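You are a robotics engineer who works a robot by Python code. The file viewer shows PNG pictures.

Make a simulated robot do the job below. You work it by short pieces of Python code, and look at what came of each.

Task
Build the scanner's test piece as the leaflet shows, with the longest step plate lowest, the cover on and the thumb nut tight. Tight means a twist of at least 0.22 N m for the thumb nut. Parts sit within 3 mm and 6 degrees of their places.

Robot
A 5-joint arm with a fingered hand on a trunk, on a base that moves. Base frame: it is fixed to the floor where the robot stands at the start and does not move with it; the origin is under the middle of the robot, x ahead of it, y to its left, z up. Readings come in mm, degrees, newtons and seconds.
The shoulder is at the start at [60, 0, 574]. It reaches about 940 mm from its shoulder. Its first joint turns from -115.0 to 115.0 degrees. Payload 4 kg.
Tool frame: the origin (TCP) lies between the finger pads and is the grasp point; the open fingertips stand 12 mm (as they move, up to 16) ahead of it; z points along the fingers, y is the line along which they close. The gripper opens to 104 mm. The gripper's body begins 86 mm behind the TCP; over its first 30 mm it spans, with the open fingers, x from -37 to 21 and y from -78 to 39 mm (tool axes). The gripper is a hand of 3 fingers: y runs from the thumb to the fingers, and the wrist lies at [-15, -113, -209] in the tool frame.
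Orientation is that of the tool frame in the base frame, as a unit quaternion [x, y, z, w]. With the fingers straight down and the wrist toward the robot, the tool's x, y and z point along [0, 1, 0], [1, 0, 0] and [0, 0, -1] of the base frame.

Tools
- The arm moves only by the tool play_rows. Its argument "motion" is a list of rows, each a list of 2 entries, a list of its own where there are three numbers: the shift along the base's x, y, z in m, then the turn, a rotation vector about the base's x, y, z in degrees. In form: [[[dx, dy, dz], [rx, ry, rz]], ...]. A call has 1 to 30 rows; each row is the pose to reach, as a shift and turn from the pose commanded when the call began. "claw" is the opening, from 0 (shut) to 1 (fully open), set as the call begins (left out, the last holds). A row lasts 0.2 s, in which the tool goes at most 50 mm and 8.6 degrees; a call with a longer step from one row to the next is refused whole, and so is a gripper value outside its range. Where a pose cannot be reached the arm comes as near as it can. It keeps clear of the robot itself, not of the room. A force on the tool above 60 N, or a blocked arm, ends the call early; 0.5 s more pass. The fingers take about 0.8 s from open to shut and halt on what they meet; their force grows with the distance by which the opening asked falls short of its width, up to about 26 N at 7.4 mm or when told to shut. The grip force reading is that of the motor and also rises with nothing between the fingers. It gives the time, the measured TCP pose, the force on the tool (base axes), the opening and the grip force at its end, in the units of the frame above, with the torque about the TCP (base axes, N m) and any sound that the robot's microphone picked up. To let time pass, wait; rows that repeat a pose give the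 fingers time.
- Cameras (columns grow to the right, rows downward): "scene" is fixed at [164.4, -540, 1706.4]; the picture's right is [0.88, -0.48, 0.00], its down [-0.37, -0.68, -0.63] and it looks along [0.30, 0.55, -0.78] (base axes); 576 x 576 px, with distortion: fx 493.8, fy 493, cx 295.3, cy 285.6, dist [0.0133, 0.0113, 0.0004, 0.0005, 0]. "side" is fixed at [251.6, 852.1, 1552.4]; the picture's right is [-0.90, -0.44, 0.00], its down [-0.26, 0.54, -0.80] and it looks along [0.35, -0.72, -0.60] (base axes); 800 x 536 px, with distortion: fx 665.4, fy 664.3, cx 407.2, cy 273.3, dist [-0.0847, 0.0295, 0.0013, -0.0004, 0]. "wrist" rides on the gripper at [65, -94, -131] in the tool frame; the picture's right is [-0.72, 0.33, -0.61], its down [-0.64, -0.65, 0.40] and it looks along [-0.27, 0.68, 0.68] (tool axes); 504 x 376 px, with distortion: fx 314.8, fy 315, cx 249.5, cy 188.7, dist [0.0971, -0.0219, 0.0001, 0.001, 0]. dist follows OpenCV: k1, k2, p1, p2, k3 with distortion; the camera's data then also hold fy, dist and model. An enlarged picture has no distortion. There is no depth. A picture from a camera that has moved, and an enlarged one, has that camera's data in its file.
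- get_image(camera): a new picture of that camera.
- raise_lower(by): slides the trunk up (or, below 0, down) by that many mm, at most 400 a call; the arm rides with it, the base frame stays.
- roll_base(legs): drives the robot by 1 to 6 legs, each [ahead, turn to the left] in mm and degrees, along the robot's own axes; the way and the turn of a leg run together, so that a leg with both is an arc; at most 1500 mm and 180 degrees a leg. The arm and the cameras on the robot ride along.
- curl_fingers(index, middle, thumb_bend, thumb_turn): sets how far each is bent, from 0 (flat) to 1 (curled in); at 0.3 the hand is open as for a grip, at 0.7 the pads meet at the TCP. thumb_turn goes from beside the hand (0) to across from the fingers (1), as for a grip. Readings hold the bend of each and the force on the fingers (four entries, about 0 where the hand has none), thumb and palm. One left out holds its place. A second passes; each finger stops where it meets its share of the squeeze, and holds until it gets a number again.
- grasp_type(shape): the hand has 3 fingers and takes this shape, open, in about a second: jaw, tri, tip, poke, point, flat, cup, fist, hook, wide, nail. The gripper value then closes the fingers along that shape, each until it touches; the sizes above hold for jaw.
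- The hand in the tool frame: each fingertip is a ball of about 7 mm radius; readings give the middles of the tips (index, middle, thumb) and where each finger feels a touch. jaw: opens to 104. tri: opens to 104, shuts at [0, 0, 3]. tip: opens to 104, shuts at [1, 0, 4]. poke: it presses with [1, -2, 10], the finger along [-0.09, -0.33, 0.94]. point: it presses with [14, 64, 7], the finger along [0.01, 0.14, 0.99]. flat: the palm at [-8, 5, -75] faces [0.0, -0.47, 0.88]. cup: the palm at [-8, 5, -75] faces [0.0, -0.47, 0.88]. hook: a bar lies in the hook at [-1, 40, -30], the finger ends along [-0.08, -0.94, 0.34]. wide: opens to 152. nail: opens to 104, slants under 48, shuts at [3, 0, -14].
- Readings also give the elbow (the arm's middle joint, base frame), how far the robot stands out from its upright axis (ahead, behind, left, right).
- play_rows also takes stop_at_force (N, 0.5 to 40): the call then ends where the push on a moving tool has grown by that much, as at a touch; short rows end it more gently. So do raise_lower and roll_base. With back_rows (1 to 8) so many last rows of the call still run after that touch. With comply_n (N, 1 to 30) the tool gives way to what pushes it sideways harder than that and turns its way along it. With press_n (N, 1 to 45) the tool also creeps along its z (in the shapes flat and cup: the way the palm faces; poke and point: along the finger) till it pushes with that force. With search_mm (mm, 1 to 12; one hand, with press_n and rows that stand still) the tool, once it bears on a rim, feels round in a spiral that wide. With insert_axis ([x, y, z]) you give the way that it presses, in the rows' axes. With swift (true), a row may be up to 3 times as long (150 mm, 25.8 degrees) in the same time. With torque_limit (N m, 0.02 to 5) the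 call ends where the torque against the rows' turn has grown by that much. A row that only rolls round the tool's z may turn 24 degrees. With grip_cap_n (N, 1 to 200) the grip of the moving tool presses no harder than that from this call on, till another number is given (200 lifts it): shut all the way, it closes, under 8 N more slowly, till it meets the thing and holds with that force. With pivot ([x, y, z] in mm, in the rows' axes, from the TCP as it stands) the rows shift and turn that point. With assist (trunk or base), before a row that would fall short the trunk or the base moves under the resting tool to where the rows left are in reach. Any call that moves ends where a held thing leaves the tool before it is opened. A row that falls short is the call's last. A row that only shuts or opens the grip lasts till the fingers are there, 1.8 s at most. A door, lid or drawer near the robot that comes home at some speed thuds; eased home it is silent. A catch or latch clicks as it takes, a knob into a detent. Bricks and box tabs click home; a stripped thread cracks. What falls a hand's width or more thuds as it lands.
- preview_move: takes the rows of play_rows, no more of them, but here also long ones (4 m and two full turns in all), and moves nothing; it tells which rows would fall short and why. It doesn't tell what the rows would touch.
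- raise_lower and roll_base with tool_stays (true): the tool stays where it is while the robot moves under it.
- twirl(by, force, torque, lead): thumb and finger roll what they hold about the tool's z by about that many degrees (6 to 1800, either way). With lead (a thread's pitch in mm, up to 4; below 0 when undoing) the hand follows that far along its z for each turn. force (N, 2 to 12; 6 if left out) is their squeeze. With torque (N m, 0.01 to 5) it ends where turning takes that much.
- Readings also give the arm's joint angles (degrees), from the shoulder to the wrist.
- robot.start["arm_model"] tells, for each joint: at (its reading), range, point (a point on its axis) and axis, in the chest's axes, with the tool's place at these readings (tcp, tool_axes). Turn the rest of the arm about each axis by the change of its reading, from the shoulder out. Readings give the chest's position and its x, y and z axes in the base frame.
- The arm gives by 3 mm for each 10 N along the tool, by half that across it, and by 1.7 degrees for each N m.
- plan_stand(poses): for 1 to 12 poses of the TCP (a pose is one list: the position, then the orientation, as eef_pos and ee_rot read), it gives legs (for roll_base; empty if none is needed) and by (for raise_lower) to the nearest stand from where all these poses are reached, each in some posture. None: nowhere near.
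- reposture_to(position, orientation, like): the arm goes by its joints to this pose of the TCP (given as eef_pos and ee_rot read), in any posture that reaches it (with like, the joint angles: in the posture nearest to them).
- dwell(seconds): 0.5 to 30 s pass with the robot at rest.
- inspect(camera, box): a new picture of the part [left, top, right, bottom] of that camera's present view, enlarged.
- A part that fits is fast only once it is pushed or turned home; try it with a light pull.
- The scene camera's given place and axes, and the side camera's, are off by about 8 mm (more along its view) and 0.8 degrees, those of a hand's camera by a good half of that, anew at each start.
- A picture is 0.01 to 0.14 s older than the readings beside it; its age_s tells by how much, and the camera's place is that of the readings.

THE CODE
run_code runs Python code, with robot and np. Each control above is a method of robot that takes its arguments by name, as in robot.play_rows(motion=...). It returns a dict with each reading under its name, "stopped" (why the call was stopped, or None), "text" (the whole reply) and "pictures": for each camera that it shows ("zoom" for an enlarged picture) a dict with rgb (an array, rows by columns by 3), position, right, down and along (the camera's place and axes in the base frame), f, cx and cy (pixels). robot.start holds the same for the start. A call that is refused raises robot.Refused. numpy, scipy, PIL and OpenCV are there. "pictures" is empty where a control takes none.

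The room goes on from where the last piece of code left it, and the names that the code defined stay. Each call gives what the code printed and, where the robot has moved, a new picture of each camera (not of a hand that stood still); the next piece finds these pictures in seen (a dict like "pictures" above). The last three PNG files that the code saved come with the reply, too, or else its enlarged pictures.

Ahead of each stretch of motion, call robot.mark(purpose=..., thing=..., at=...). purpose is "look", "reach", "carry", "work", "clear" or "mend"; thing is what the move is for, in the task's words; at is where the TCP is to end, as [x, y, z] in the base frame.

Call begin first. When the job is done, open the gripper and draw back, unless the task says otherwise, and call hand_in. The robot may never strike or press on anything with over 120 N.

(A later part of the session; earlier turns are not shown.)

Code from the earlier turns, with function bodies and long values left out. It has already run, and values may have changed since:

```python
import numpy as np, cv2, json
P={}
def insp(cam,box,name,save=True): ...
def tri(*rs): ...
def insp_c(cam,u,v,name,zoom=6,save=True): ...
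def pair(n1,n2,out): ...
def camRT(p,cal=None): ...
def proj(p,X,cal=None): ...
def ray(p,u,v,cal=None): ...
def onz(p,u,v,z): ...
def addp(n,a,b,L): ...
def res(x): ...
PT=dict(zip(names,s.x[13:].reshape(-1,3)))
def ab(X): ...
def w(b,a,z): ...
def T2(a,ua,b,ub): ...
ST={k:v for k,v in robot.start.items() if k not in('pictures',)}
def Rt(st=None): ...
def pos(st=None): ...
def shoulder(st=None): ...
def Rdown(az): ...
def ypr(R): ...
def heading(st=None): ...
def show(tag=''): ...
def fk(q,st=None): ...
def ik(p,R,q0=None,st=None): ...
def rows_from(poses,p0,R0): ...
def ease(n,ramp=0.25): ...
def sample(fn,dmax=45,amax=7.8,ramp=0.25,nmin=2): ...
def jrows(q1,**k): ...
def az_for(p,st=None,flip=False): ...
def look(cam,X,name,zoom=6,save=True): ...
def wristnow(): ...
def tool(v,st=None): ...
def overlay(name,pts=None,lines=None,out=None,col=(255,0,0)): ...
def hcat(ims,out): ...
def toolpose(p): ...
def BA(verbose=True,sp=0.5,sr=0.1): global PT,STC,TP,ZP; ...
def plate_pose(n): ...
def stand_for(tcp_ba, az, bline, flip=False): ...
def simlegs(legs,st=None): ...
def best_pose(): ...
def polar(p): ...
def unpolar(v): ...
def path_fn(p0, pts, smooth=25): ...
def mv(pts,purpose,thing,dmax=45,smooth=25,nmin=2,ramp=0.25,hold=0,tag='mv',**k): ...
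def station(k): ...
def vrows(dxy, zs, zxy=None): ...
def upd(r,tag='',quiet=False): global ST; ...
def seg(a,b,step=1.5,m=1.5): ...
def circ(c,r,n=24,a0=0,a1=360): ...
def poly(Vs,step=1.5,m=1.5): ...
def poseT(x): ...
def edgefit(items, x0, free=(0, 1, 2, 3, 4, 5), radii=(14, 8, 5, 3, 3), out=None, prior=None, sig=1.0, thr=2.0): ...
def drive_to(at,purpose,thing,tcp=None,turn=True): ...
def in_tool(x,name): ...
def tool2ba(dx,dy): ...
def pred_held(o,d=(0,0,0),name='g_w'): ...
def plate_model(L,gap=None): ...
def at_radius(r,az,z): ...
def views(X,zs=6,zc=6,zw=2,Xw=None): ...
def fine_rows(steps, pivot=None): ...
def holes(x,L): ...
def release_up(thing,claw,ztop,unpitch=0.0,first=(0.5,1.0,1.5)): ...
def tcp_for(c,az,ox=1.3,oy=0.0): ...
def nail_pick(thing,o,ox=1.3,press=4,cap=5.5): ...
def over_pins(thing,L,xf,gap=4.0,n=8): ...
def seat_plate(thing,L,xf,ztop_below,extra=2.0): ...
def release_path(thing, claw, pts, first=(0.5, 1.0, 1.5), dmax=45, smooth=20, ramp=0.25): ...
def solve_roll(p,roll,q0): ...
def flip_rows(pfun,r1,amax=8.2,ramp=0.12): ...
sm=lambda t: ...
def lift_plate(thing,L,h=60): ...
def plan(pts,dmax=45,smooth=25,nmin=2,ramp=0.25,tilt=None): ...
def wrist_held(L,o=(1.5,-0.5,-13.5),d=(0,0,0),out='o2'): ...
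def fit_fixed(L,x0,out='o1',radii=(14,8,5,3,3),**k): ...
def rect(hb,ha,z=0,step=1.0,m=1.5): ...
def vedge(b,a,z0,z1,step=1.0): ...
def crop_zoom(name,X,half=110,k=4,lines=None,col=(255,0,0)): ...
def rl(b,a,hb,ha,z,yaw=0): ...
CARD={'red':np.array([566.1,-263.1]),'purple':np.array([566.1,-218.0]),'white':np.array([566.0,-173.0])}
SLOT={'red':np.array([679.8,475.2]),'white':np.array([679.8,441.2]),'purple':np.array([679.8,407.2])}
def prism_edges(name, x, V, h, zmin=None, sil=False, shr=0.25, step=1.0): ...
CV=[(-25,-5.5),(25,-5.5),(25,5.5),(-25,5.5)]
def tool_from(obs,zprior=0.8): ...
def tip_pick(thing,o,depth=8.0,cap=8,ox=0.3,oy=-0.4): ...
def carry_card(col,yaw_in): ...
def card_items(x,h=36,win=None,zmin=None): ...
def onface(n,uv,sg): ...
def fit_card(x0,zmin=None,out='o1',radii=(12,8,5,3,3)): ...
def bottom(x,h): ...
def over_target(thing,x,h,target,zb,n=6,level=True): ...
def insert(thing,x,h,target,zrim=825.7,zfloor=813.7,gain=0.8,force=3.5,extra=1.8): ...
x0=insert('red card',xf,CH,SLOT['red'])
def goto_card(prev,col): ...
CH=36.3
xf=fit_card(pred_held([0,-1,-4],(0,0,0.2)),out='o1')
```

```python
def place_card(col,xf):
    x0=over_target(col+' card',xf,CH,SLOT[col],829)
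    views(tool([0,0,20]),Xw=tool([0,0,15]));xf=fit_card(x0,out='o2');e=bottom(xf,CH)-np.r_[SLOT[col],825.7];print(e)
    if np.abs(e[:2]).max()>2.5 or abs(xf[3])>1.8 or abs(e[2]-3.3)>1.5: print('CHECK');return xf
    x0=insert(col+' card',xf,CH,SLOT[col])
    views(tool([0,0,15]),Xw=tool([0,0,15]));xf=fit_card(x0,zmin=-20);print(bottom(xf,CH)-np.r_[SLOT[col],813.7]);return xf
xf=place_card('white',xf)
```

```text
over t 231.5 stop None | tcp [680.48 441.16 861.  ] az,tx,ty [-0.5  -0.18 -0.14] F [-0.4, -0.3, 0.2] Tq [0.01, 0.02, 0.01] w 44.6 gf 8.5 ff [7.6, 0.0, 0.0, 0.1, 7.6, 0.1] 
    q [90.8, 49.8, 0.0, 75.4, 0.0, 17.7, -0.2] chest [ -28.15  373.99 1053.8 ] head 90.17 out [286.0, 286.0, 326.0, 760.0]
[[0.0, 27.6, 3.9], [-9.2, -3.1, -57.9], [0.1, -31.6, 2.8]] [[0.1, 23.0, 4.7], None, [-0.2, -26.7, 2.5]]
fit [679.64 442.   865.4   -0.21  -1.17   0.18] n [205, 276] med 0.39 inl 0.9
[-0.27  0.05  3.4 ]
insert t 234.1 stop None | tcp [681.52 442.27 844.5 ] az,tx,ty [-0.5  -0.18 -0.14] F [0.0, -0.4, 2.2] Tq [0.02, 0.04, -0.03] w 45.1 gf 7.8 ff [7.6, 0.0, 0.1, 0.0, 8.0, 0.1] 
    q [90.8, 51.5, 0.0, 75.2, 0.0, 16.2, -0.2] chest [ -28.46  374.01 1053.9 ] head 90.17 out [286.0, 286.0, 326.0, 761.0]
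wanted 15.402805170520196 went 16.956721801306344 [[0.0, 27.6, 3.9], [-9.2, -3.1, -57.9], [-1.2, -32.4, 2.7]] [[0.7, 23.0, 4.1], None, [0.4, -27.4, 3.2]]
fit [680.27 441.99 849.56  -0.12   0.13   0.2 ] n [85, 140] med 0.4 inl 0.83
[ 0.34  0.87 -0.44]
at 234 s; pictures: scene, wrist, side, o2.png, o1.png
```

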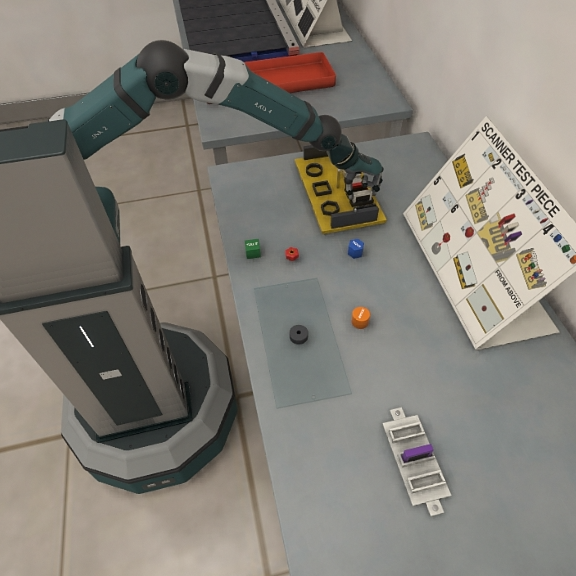

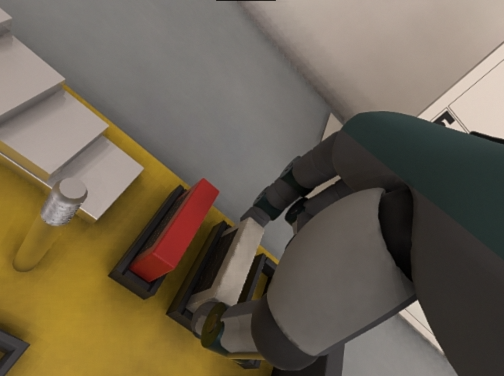

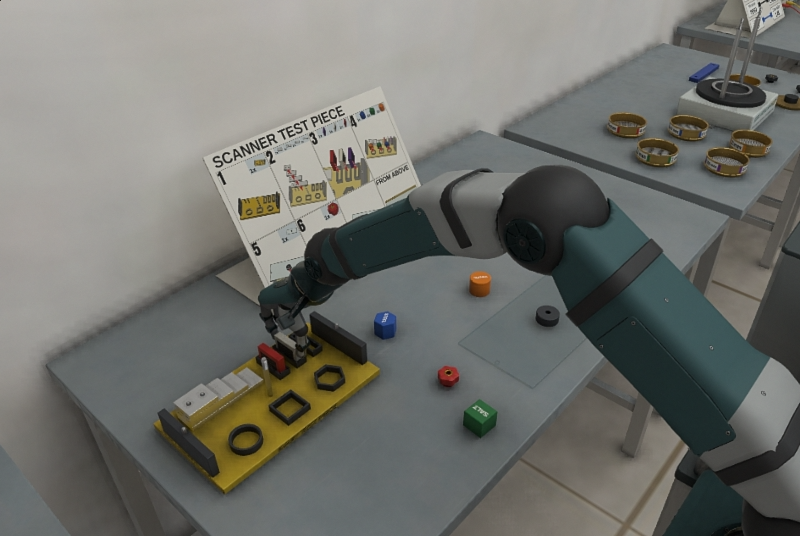

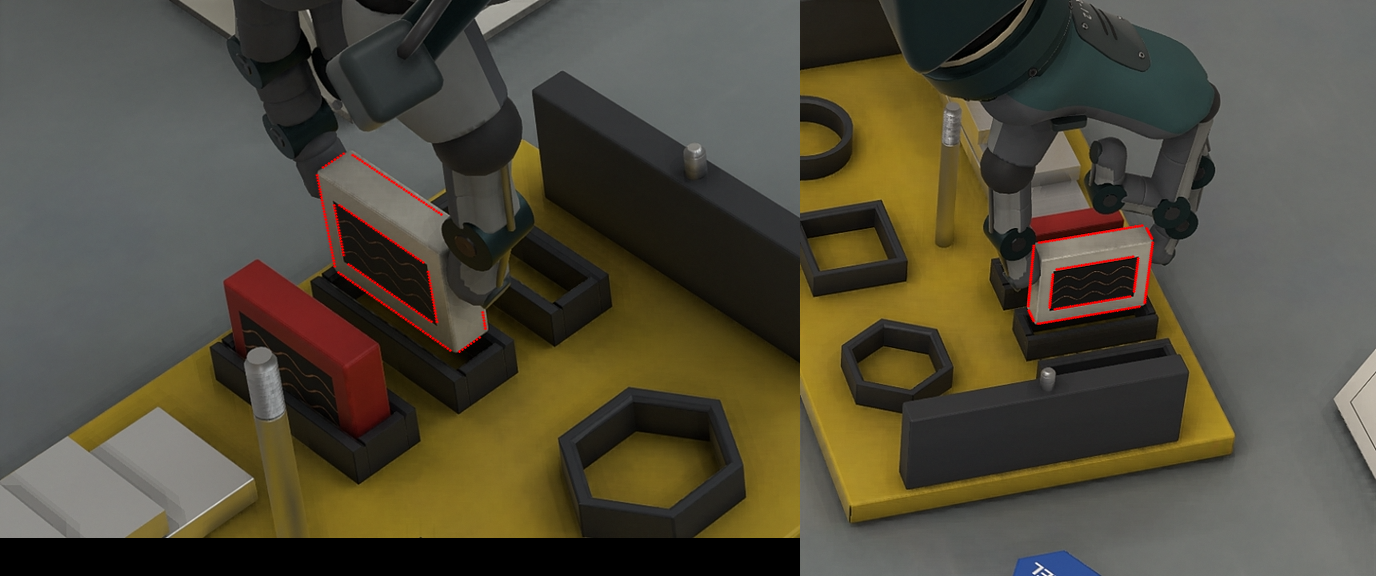

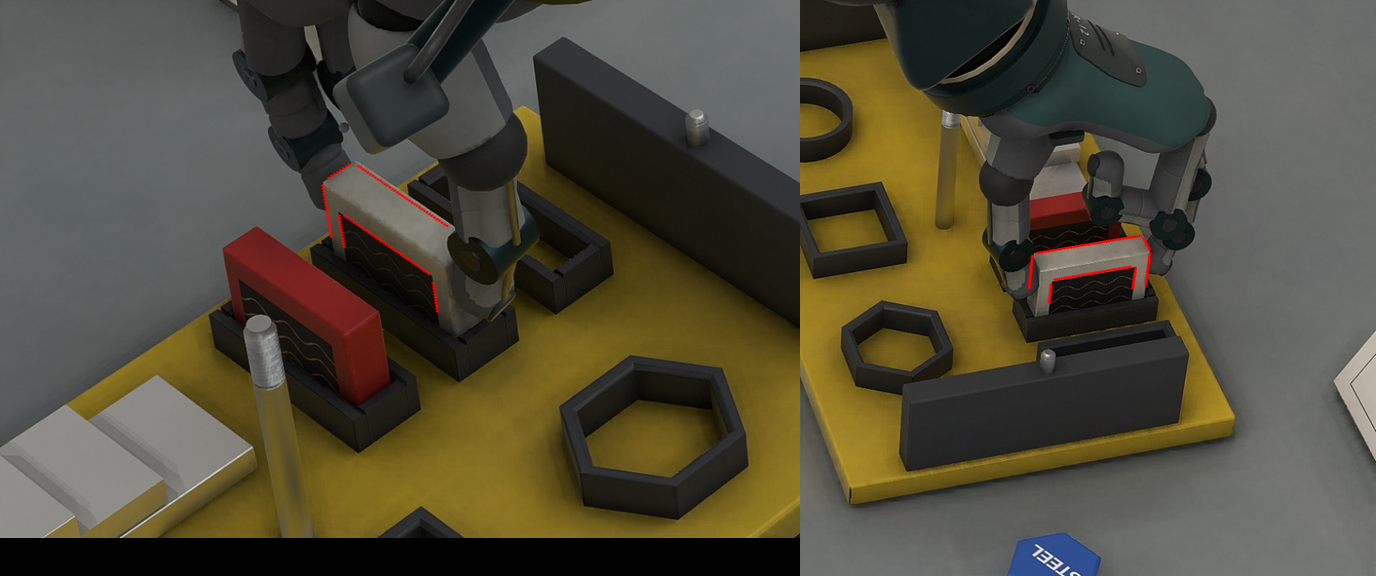

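```python
o,d=goto_card('white','purple')
```

```text
clear t 237.1 stop None | tcp [567.02 451.49 881.2 ] az,tx,ty [-0.34  0.11  0.23] F [0.3, -0.3, 0.6] Tq [-0.01, 0.03, 0.02] w 66.0 gf 0.1 ff [0.0, 0.1, 0.0, 0.0, 0.0, 0.0] 
    q [90.1, 31.7, 0.0, 104.9, 0.0, 6.5, 0.5] chest [ -28.27  374.07 1053.8 ] head 90.17 out [286.0, 286.0, 326.0, 651.0]
drive t 240.7 stop None | tcp [ 566.42 -216.11  881.4 ] az,tx,ty [-0.75  0.11  0.23] F [0.0, 0.2, -1.0] Tq [-0.04, 0.01, 0.02] w 66.0 gf 0.2 ff [0.1, 0.0, 0.0, 0.1, 0.0, 0.1] 
    q [90.1, 31.7, 0.0, 104.9, 0.0, 6.5, 0.5] chest [ -27.84 -288.49 1053.7 ] head 89.78 out [286.0, 286.0, 326.0, 651.0]
mv t 242.3 stop None | tcp [ 565.6  -218.09  859.6 ] az,tx,ty [-0.82  0.11  0.23] F [0.0, 0.0, 0.4] Tq [-0.03, -0.05, 0.02] w 66.0 gf 0.1 ff [0.1, 0.0, 0.0, 0.1, 0.1, 0.0] 
    q [90.2, 34.1, 0.0, 105.3, 0.0, 3.6, 0.4] chest [ -27.92 -288.2  1053.7 ] head 89.79 out [286.0, 286.0, 326.0, 650.0]
fit [ 566.28 -217.39  840.3     1.07    0.      0.  ] n [151] med 0.43 inl 0.68
[ 1.81  0.04 19.17] [-0.31 -0.03  1.69] by readings [ 0.62  0.21 19.23]
at 242 s; pictures: scene, wrist, side, o3.png, o2.png, o1.png
```

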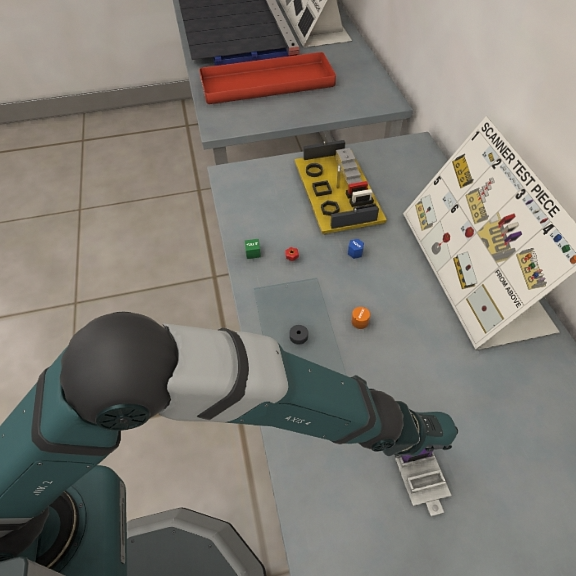

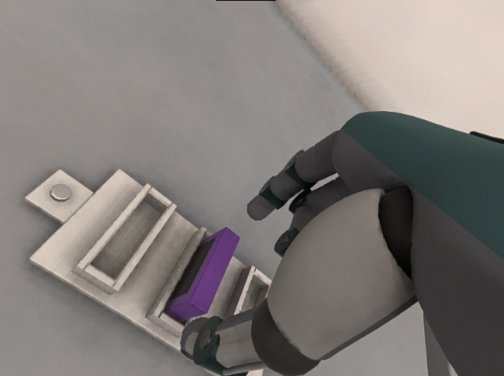

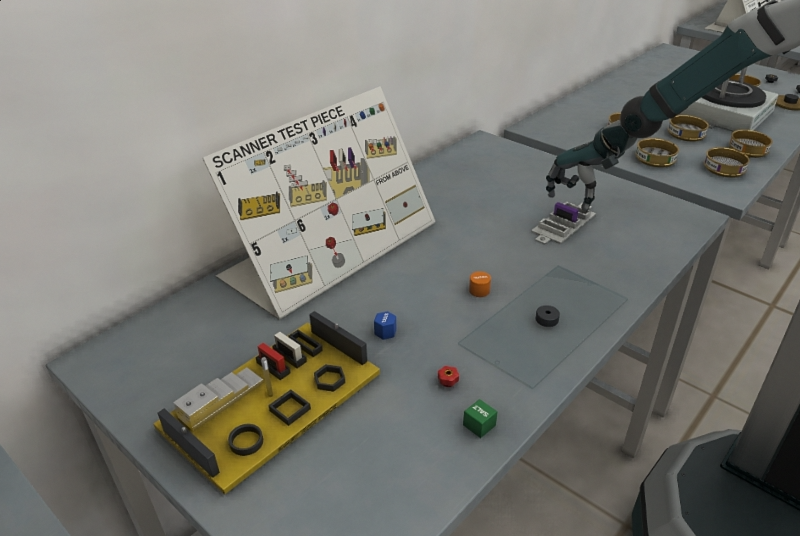

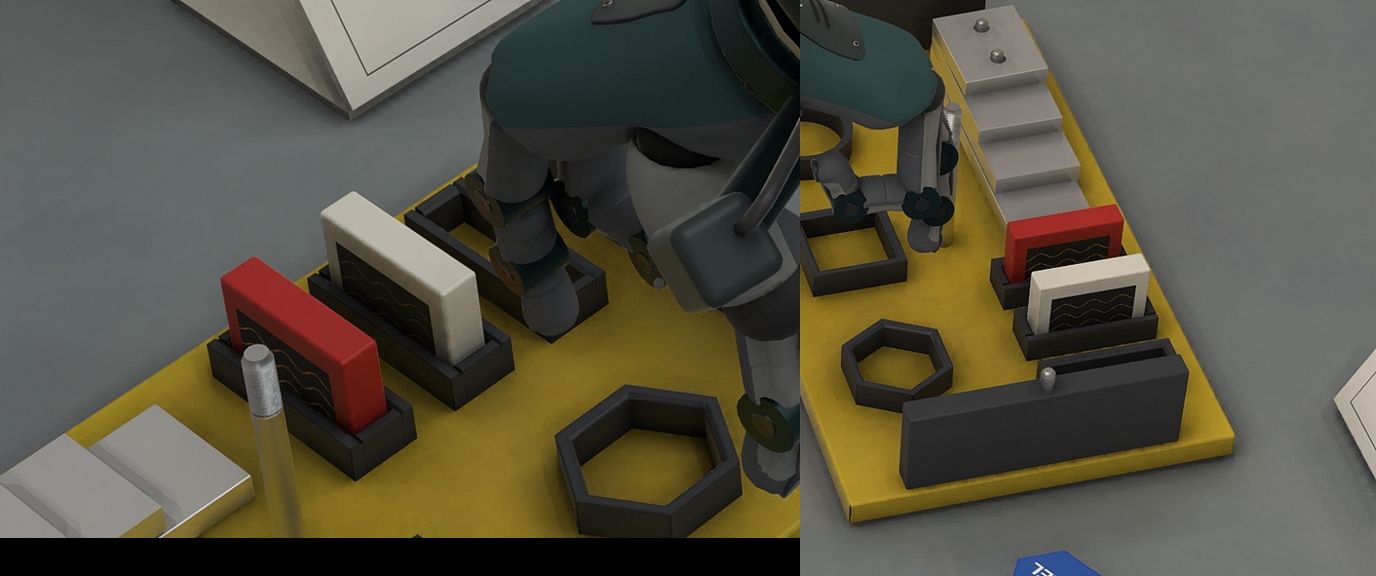

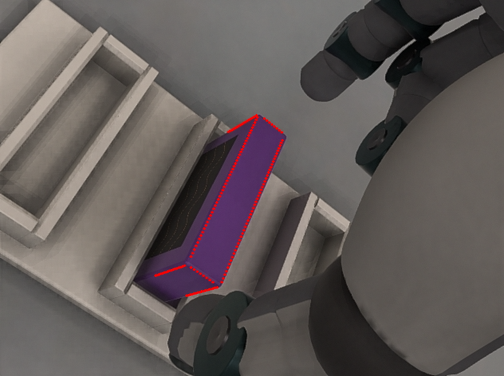

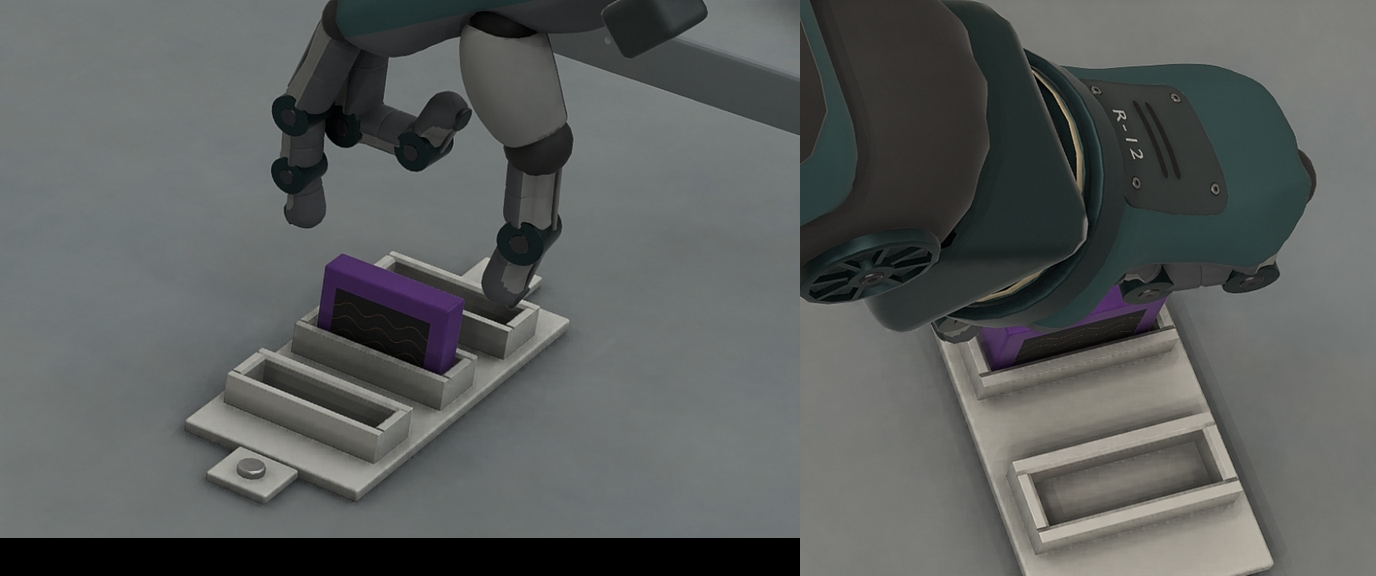

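```python
tip_pick('purple card',np.array([1.2,0.1,19.2]))
carry_card('purple',0.0-ypr(Rt())[0])
views(tool([0,0,25]),Xw=tool([0,0,15]))
xf=fit_card(pred_held([0,-1,-4],(0,0,0.7)),out='o1');print(bottom(xf,CH))
```

```text
down t 243.4 stop None | tcp [ 565.55 -217.89  834.2 ] az,tx,ty [-0.82  0.11  0.23] F [0.0, 0.6, -0.8] Tq [-0.03, 0.01, 0.0] w 66.0 gf 0.0 ff [0.1, 0.1, 0.0, 0.0, 0.1, 0.0] 
    q [90.3, 36.9, 0.0, 105.3, 0.0, 0.9, 0.4] chest [ -27.82 -288.17 1053.7 ] head 89.79 out [286.0, 286.0, 326.0, 650.0]
close t 245.3 stop None | tcp [ 565.65 -217.87  834.5 ] az,tx,ty [-0.82  0.11  0.23] F [-0.2, 0.4, 0.0] Tq [0.0, 0.04, 0.02] w 44.5 gf 8.1 ff [7.6, 0.0, 0.0, 0.0, 7.6, 0.0] 
    q [90.3, 36.9, 0.0, 105.3, 0.0, 0.9, 0.4] chest [ -27.92 -288.2  1053.7 ] head 89.79 out [286.0, 286.0, 326.0, 646.0]
[[0.7, 29.4, 3.4], [-8.9, -4.0, -54.2], [0.7, -30.6, 3.1]] [[0.4, 23.6, 3.6], None, [0.0, -25.5, 3.6]]
lift t 248.0 stop None | tcp [ 681.11 -223.31  901.9 ] az,tx,ty [-1.39  0.14  0.39] F [0.0, 0.1, -1.4] Tq [0.0, 0.01, -0.01] w 44.5 gf 8.0 ff [7.6, 0.1, 0.0, 0.0, 7.6, 0.1] 
    q [90.6, 46.5, 0.0, 74.3, 0.0, 22.2, 0.7] chest [ -27.7  -288.24 1053.7 ] head 89.79 out [286.0, 286.0, 326.0, 762.0]
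[[0.7, 29.4, 3.4], [-9.5, -3.0, -58.8], [0.7, -30.6, 3.1]] [[0.1, 25.1, 3.8], None, [0.2, -25.2, 2.4]]
drive t 251.5 stop None | tcp [684.25 392.78 901.5 ] az,tx,ty [-1.55 -0.18  0.44] F [-0.6, 0.0, 0.3] Tq [0.03, -0.03, -0.02] w 44.5 gf 8.2 ff [7.6, 0.0, 0.0, 0.0, 7.6, 0.0] 
    q [90.6, 46.4, 0.0, 74.6, 0.0, 21.9, 0.7] chest [ -25.75  329.18 1053.  ] head 89.62 out [286.0, 286.0, 326.0, 761.0]
[[0.7, 29.4, 3.4], [-9.5, -3.0, -58.8], [0.7, -30.6, 3.1]] [[0.1, 24.2, 3.6], None, [0.3, -24.8, 3.1]]
fit [684.83 394.69 906.67  -1.05  -0.77  -0.9 ] n [204, 271] med 0.42 inl 0.86
[685.39 394.2  870.38]
at 251 s; pictures: scene, wrist, side, o1.png
```

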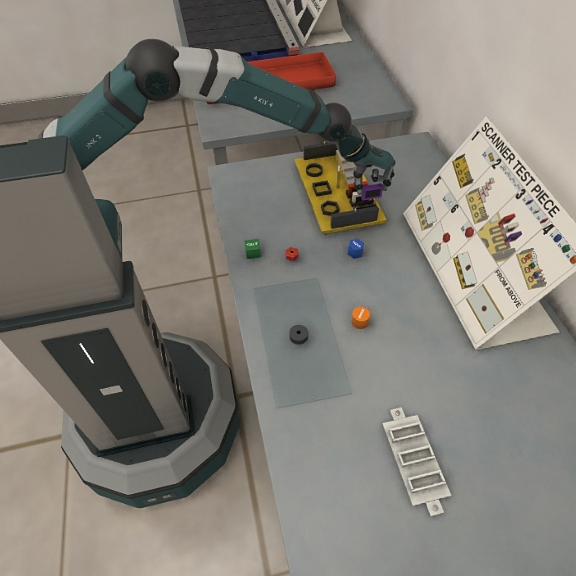

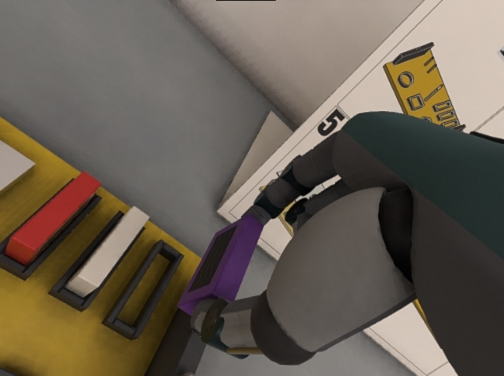

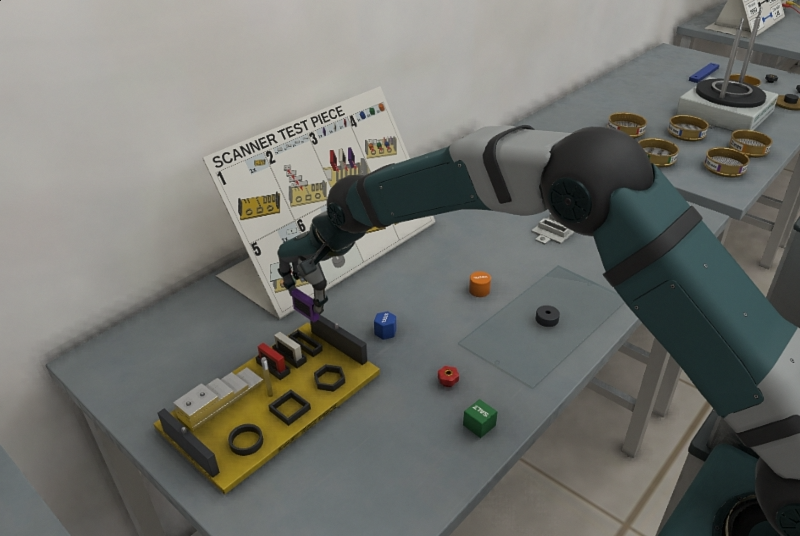

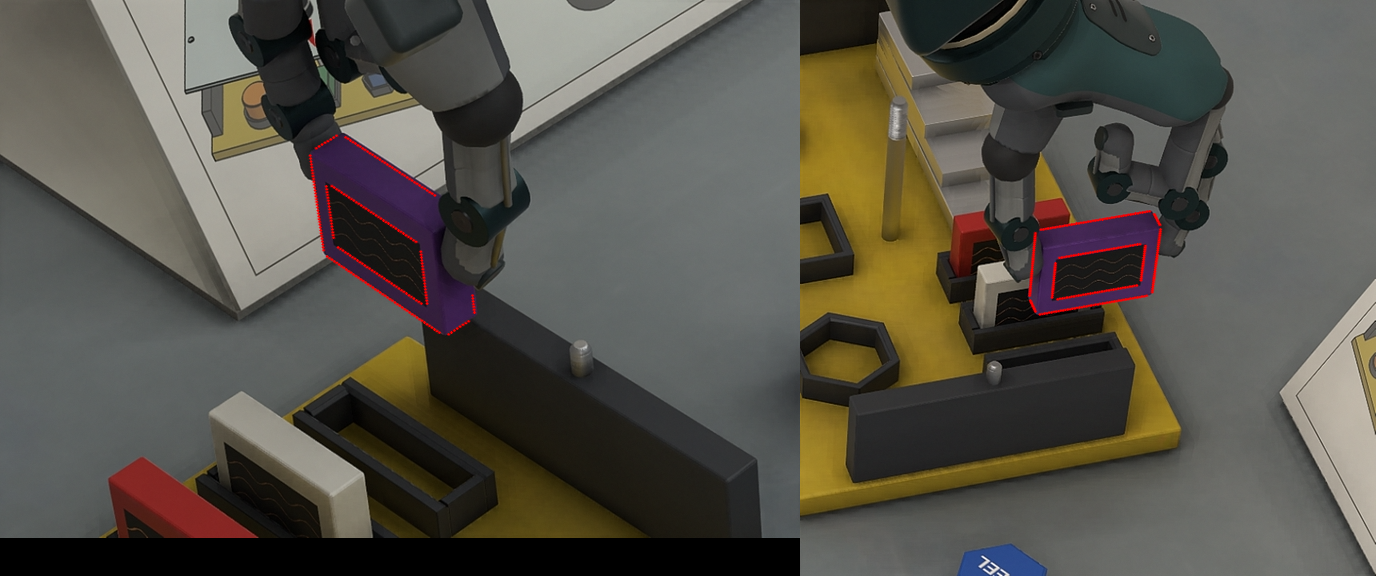

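```python
xf=place_card('purple',xf)
```

```text
over t 253.1 stop None | tcp [678.46 406.24 860.7 ] az,tx,ty [-0.65  0.64  0.48] F [-0.3, 0.3, -0.5] Tq [-0.01, -0.03, -0.01] w 44.5 gf 8.1 ff [7.6, 0.0, 0.0, 0.1, 7.5, 0.0] 
    q [89.5, 49.4, 0.0, 76.1, 0.0, 18.2, 0.8] chest [ -25.7  329.4 1053. ] head 89.62 out [286.0, 286.0, 326.0, 756.0]
[[0.7, 29.4, 3.4], [-9.5, -3.0, -58.8], [0.7, -30.6, 3.1]] [[0.1, 25.4, 4.1], None, [-0.3, -25.4, 3.1]]
fit [679.18 408.68 865.48  -0.08  -0.55   0.26] n [204, 269] med 0.36 inl 0.85
[-0.78  1.13  3.48]
insert t 255.5 stop None | tcp [681.69 403.48 843.9 ] az,tx,ty [-0.65  0.71  0.39] F [0.0, -0.2, 1.7] Tq [0.01, 0.02, 0.02] w 44.5 gf 7.9 ff [7.6, 0.1, 0.1, 0.0, 8.0, 0.1] 
    q [89.6, 51.2, 0.0, 75.7, 0.0, 16.8, 0.7] chest [ -25.92  329.45 1053.1 ] head 89.62 out [286.0, 286.0, 326.0, 757.0]
wanted 15.480234417197153 went 16.20765420997259 [[0.7, 29.4, 3.4], [-9.5, -3.0, -58.8], [0.7, -30.6, 3.1]] [[-0.1, 25.2, 4.6], None, [-0.3, -24.3, 2.7]]
fit [680.37 406.97 849.65  -0.17   0.46   0.39] n [84, 135] med 0.49 inl 0.79
[ 0.32  0.06 -0.35]
at 256 s; pictures: scene, wrist, side, o2.png, o1.png
```

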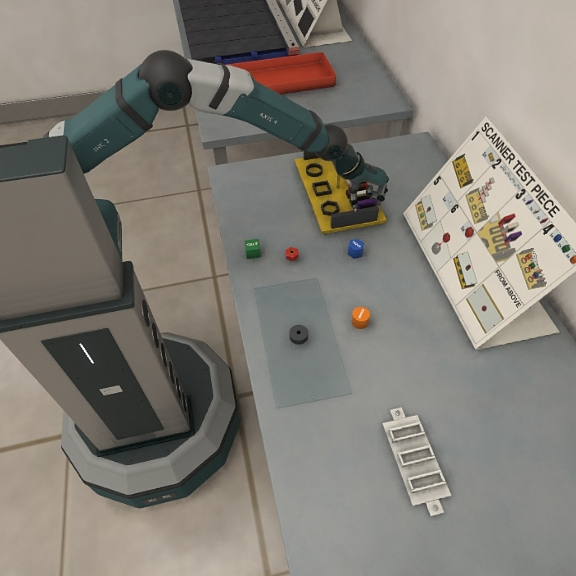

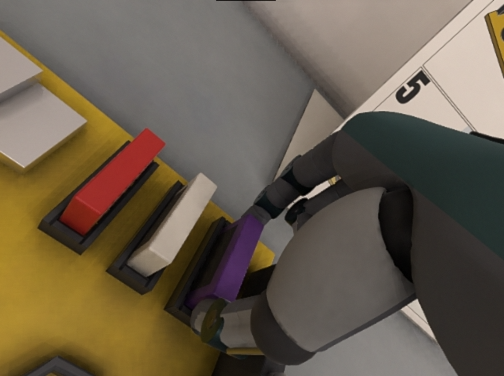

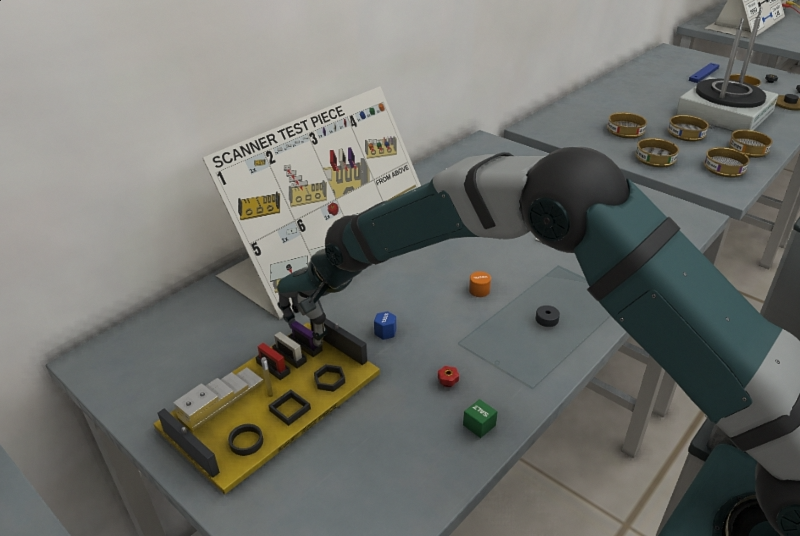

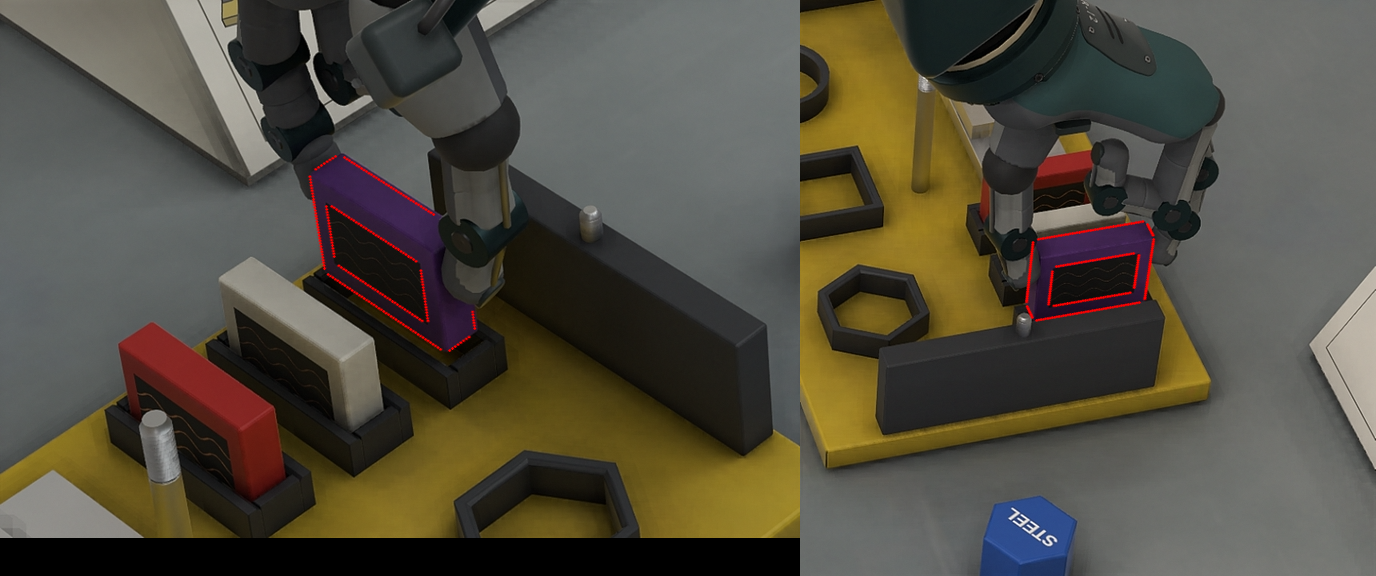

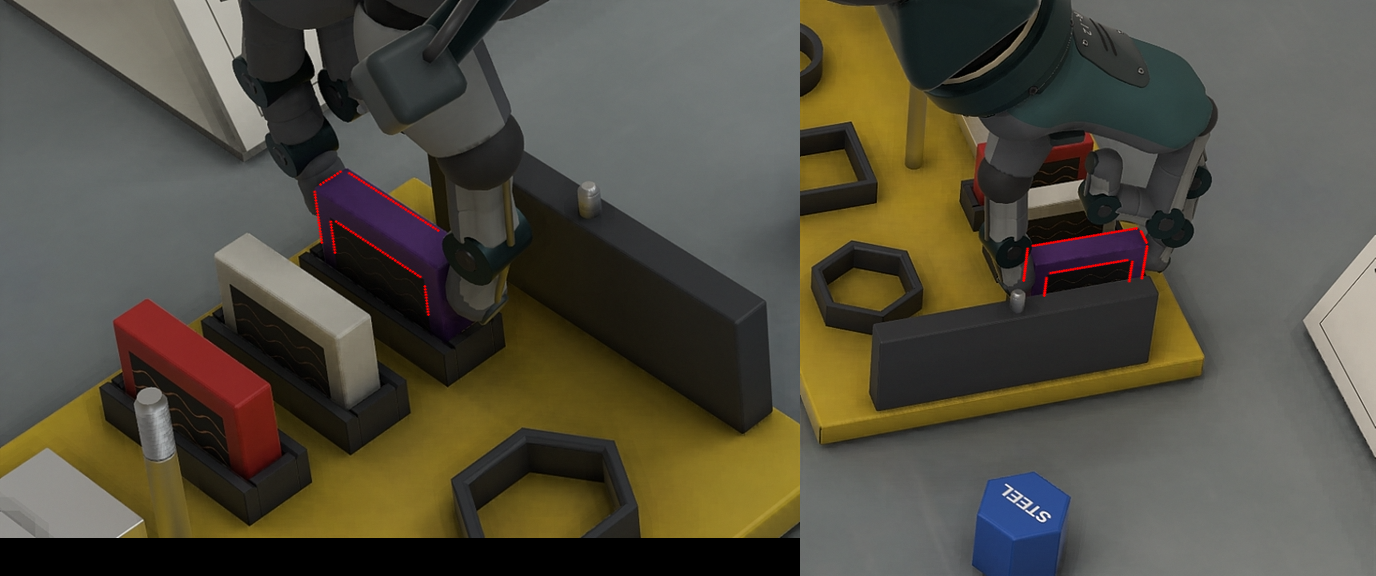

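```python
def on_toolx(n,uv,xx):
    p0,R0=best_pose();o_,d_=ray(P[n],*uv);o_=R0.T@(o_-p0);d_=R0.T@d_;return o_+d_*(xx-o_[0])/d_[0]
print('DIP',on_toolx('g_s',(287,158),9),'PIP',on_toolx('g_s',(243,84),11),'thumb IP',on_toolx('g_s',(471,260),9))
print('scene DIP',on_toolx('g_c',(377,234),-9),'PIP',on_toolx('g_c',(402,182),-7))
hx=[T2('hex_s',a,'hex_c',b) for a,b in [((353,205),(336,258)),((415,192),(326,293)),((467,221),(280,301)),((453,264),(243,277)),((386,279),(254,241)),((334,251),(300,233))]];print(hx)
Hx=np.array([h[0] for h in hx]);cx=Hx.mean(0);print(cx,np.degrees(np.arctan2(*(Hx-cx)[:,1::-1].T)),np.linalg.norm((Hx-cx)[:,:2],axis=1))
hs=[ab(onz(P['sC'],*u,825.7)) for u in[(337,356),(429,369),(451,435),(381,488),(286,475),(264,408)]];Hs=np.array(hs);cs=Hs.mean(0);print('hex socket',cs,np.degrees(np.arctan2(*(Hs-cs)[:,1::-1].T)),np.linalg.norm((Hs-cs)[:,:2],axis=1))
print('cyl',T2('cyl_s',(401,231),'cyl_c',(296,268)),'ring',T2('sA',(577,338),'cA',(194,249)))
Cb=np.array([ab(PT[f'cube_{i}']) for i in range(4)]);print('cube',Cb,Cb.mean(0))
print('sq',T2('sB',(413,453),'cA',(274,320)),T2('sB',(547,355),'cA',(299,381)),T2('sB',(663,438),'cA',(205,394)))
```

```text
DIP [  9.    33.18 -10.09] PIP [ 11.    45.55 -30.35] thumb IP [  9.   -42.25 -17.12]
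scene DIP [ -9.    32.63 -14.91] PIP [ -7.    40.6  -39.96]
[(array([634.1, 285.3, 831.1]), np.float64(0.06)), (array([624.9, 269. , 830.4]), np.float64(0.3)), (array([605.5, 268.9, 830.6]), np.float64(0.1)), (array([595.5, 285.2, 830.6]), np.float64(0.27)), (array([605.2, 302.4, 831. ]), np.float64(0.02)), (array([624.8, 302.7, 830.4]), np.float64(0.03))]
[615.   285.58 830.68] [  -0.85  -59.16 -119.66 -178.87  120.23   60.21] [19.1  19.31 19.2  19.5  19.46 19.72]
hex socket [592.67 435.03 825.7 ] [ -30.49  -90.15 -150.41  150.2    90.35   30.29] [24.8  24.94 24.55 24.62 24.82 24.97]
cyl (array([563.1,  89.3, 830.6]), np.float64(0.15)) ring (array([592.8, 594.8, 825. ]), np.float64(0.12))
cube [[387.9  328.38 830.66]
 [354.38 330.82 831.1 ]
 [357.31 364.56 831.12]
 [390.77 361.91 830.66]] [372.59 346.42 830.88]
sq (array([614.6, 536.6, 825.2]), np.float64(0.29)) (array([614.3, 493.7, 825.4]), np.float64(0.05)) (array([571. , 493.9, 826.8]), np.float64(0.32))
at 256 s; pictures: none, as the robot has not moved
```

```python
from scipy.optimize import brentq
HEX=np.array([615.0,285.6]);HEXS=np.array([592.8,435.1]);CYL=np.array([563.1,89.3]);RING=np.array([592.8,595.1]);SQ=np.array([592.9,515.2]);CUBE=Cb.mean(0)[:2]
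def az_r(center,h,tcp):
    s=center+60*np.array([np.cos(np.radians(h)),np.sin(np.radians(h))]);d=np.array(tcp)-s;r=np.linalg.norm(d)
    return np.degrees(np.arctan2(d[1],d[0])-np.arcsin(15.06/r)),np.sqrt(r*r-15.06**2)
def arc_for(tcp,az,hfin,lo=-1400,hi=1400):
    T=hfin-heading();Lg=brentq(lambda L:az_r(*simlegs([[L,T]]),tcp)[0]-az,lo,hi);c,h=simlegs([[Lg,T]]);return [[float(Lg),float(T)]],c,az_r(c,h,tcp)[1]
g=tcp_for(HEX,-29.8,0.3,-0.4);legs,c,r=arc_for(g,-29.8,80);print(legs,c,r)
p0=ab(pos())
release_path('purple card',0.52,[(p0[0],p0[1],892),at_radius(r,-29.8-80+heading(),884)],smooth=12,dmax=42)
views(w(680,441,840));pair('g_s','g_c','o3')
legs,c,r=arc_for(g,-29.8,80)
robot.mark(purpose='reach',thing='blue hexagon block',at=[float(v) for v in w(g[0],g[1],884)])
upd(robot.roll_base(legs=legs),'drive')
mv([(g[0],g[1],849)],'reach','blue hexagon block',dmax=12,ramp=0.35,claw=0.48)
views(w(g[0],g[1],835),Xw=tool([0,0,20]))
HV=[(19.6*np.cos(t),19.6*np.sin(t)) for t in np.radians(np.arange(30,390,60))]
x0=np.r_[HEX,830.7,-29.8,0,0]
xw=edgefit([('g_w',prism_edges('g_w',x0,HV,31,-28))],x0,free=(0,1,3),radii=(8,5,3,3),out='o2');o,d=in_tool(xw,'g_w');print(o,d,'by readings',Rt().T@(w(*x0[:3])-best_pose()[0]));pair('g_s','g_c','o1')
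```

```text
[[229.77733920934105, -9.62212239338703]] [ -5.16 558.02] 694.2646304104574
clear t 259.2 stop None | tcp [629.91 165.2  884.1 ] az,tx,ty [-20.05   0.1    0.05] F [-0.1, 0.2, -0.7] Tq [-0.01, 0.0, 0.03] w 54.3 gf 0.0 ff [0.0, 0.0, 0.1, 0.0, 0.1, 0.1] 
    q [109.7, 45.3, 0.0, 79.7, 0.0, 18.1, 0.1] chest [ -25.8   329.38 1053.  ] head 89.62 out [286.0, 286.0, 326.0, 712.0]
drive t 261.0 stop None | tcp [614.66 290.64 883.  ] az,tx,ty [-29.43   0.06   0.15] F [-1.3, 0.2, 0.0] Tq [0.01, -0.03, 0.02] w 54.3 gf 0.0 ff [0.0, 0.0, 0.1, 0.0, 0.0, 0.0] 
    q [109.7, 45.3, 0.0, 79.9, 0.0, 18.0, 0.0] chest [  -4.37  559.61 1054.2 ] head 80.26 out [286.0, 286.0, 326.0, 712.0]
mv t 263.2 stop None | tcp [614.52 286.15 849.7 ] az,tx,ty [-30.05   0.21   0.09] F [0.0, 0.4, 0.2] Tq [0.02, -0.03, 0.03] w 48.9 gf 0.1 ff [0.1, 0.1, 0.1, 0.0, 0.1, 0.0] 
    q [110.1, 48.8, 0.0, 79.6, 0.0, 14.9, 0.1] chest [  -3.97  560.03 1053.5 ] head 80.24 out [286.0, 286.0, 326.0, 711.0]
fit [616.33 285.1  830.7  -29.08   0.     0.  ] n [159] med 0.55 inl 0.84
[ 0.27 -0.53 17.91] [-0.22 -0.07  0.74] by readings [-0.09 -0.57 18.45]
at 263 s; pictures: scene, wrist, side, o3.png, o2.png, o1.png
```

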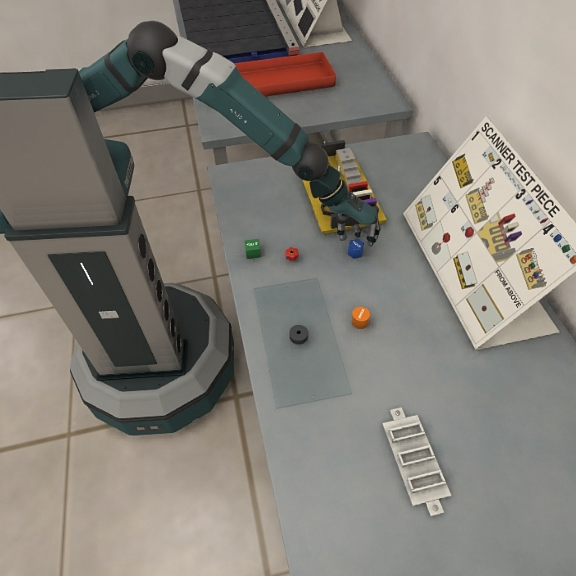

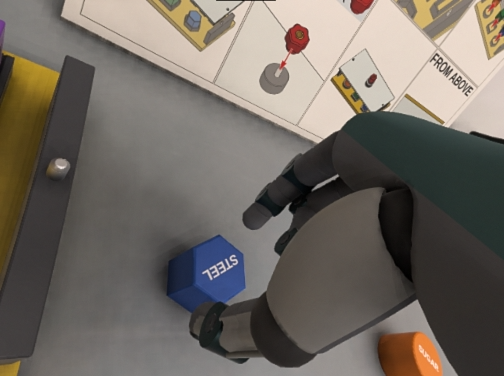

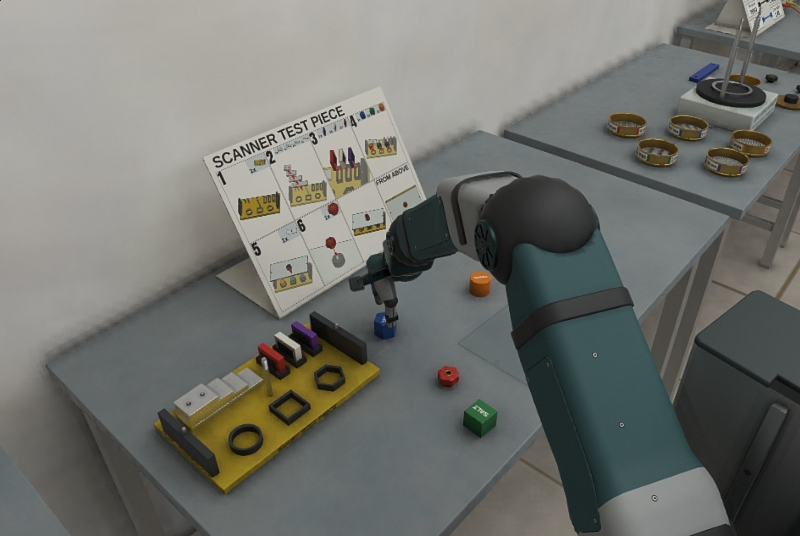

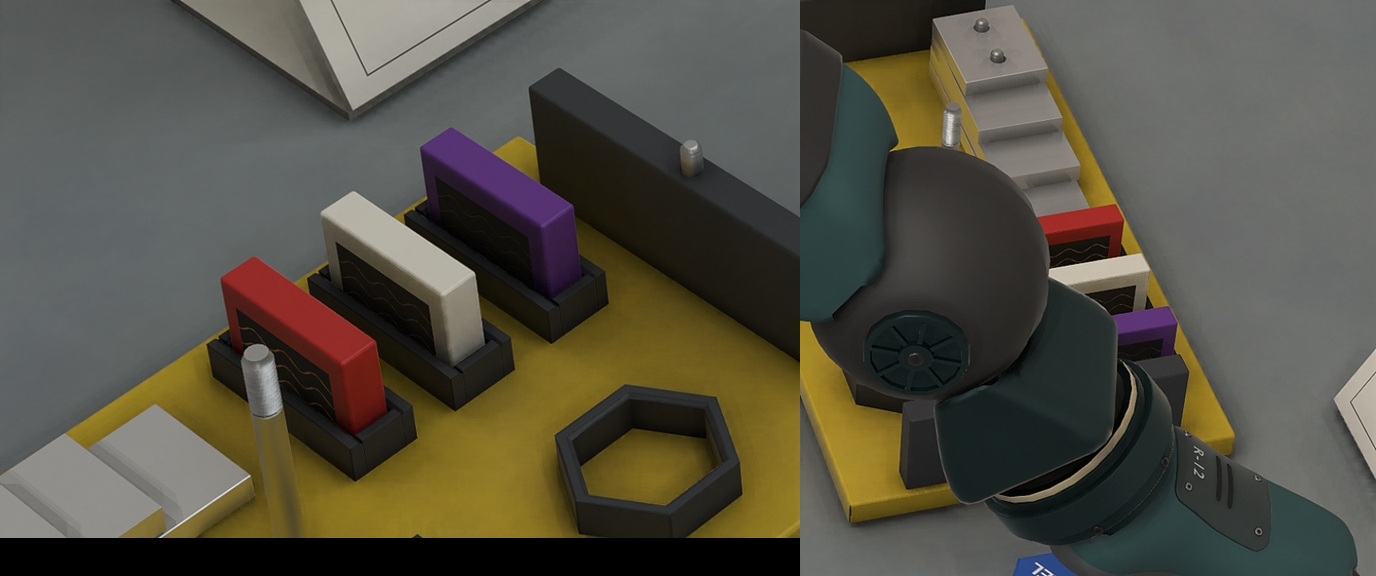

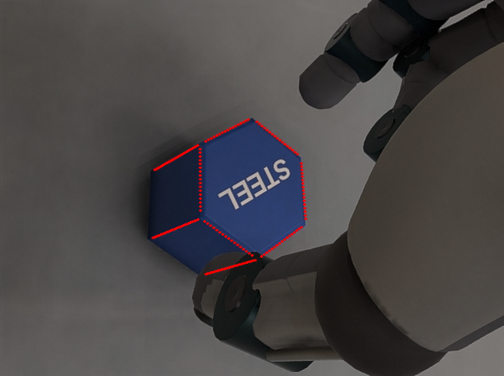

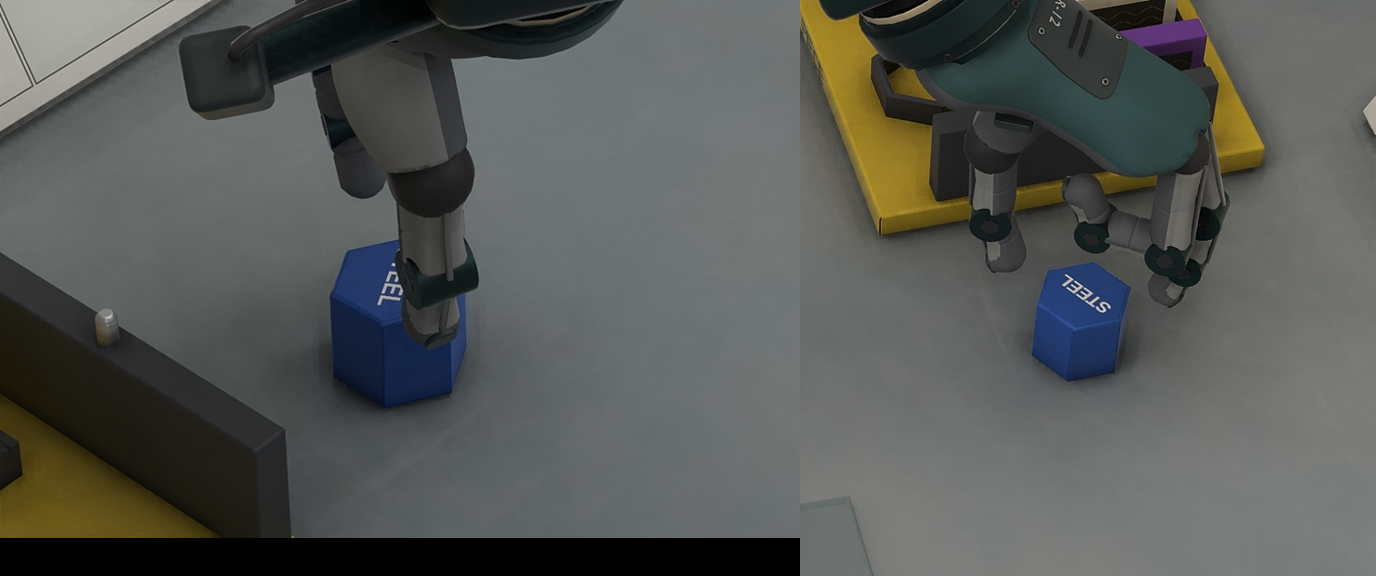

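```python
tip_pick('blue hexagon block',np.array([0.1,-0.55,18.2]),depth=7,cap=12)
z0=pos()[2];robot.mark(purpose='carry',thing='blue hexagon block',at=[float(v) for v in np.r_[pos()[:2],892]])
upd(robot.play_rows(motion=fine_rows([(0,0,(892-z0)*f,0) for f in ease(7,0.4)])),'lift');print(ST['fingertips'],ST.get('touch'))
views(tool([0,0,10]),Xw=tool([0,0,15]));pair('g_s','g_c','o1')
x0=pred_held([0,-0.5,-3.3],(0,0,0.3))
xw=edgefit([('g_w',prism_edges('g_w',x0,HV,31.5))],x0,free=(0,1,3),radii=(8,5,3,3),out='o2');print(in_tool(xw,'g_w'))
```

```text
down t 264.5 stop None | tcp [614.34 286.41 827.5 ] az,tx,ty [-30.05   0.21   0.09] F [0.1, 0.0, -0.5] Tq [0.0, -0.01, 0.0] w 48.9 gf 0.0 ff [0.0, 0.0, 0.0, 0.0, 0.1, 0.0] 
    q [110.1, 50.8, 0.0, 79.7, 0.0, 12.7, 0.1] chest [  -3.97  560.03 1053.5 ] head 80.24 out [286.0, 286.0, 326.0, 711.0]
close t 266.4 stop None | tcp [614.51 286.56 827.3 ] az,tx,ty [-30.05   0.06   0.15] F [0.3, 0.4, 0.4] Tq [-0.03, -0.03, 0.02] w 28.6 gf 12.4 ff [11.1, 0.1, 0.0, 0.0, 10.5, 0.0] 
    q [110.1, 50.8, 0.0, 79.7, 0.0, 12.6, 0.1] chest [  -3.97  560.03 1053.5 ] head 80.24 out [286.0, 286.0, 326.0, 704.0]
[[-0.1, 21.0, 4.2], [-9.0, -3.5, -54.2], [-0.2, -21.4, 3.2]] [[-0.2, 17.2, 3.8], None, [-0.3, -17.0, 2.7]]
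lift t 268.3 stop None | tcp [615.88 287.24 893.6 ] az,tx,ty [-30.05   0.21   0.09] F [-0.3, 0.2, -2.7] Tq [-0.03, 0.02, -0.03] w 28.6 gf 12.2 ff [10.7, 0.0, 0.0, 0.0, 10.7, 0.0] 
    q [110.1, 44.7, 0.0, 79.2, 0.0, 19.3, 0.1] chest [  -3.75  559.99 1053.5 ] head 80.24 out [286.0, 286.0, 326.0, 704.0]
[[-0.1, 21.0, 4.2], [-8.2, -3.1, -59.5], [-0.2, -21.4, 3.2]] [[0.4, 17.2, 4.0], None, [0.7, -16.6, 3.2]]
fit [614.28 286.11 895.72 -30.     0.21   0.13] n [180] med 0.47 inl 0.72
(array([-0.3 , -0.56, -3.3 ]), array([ 0.  , -0.  , -0.16]))
at 268 s; pictures: scene, wrist, side, o1.png, o2.png
```

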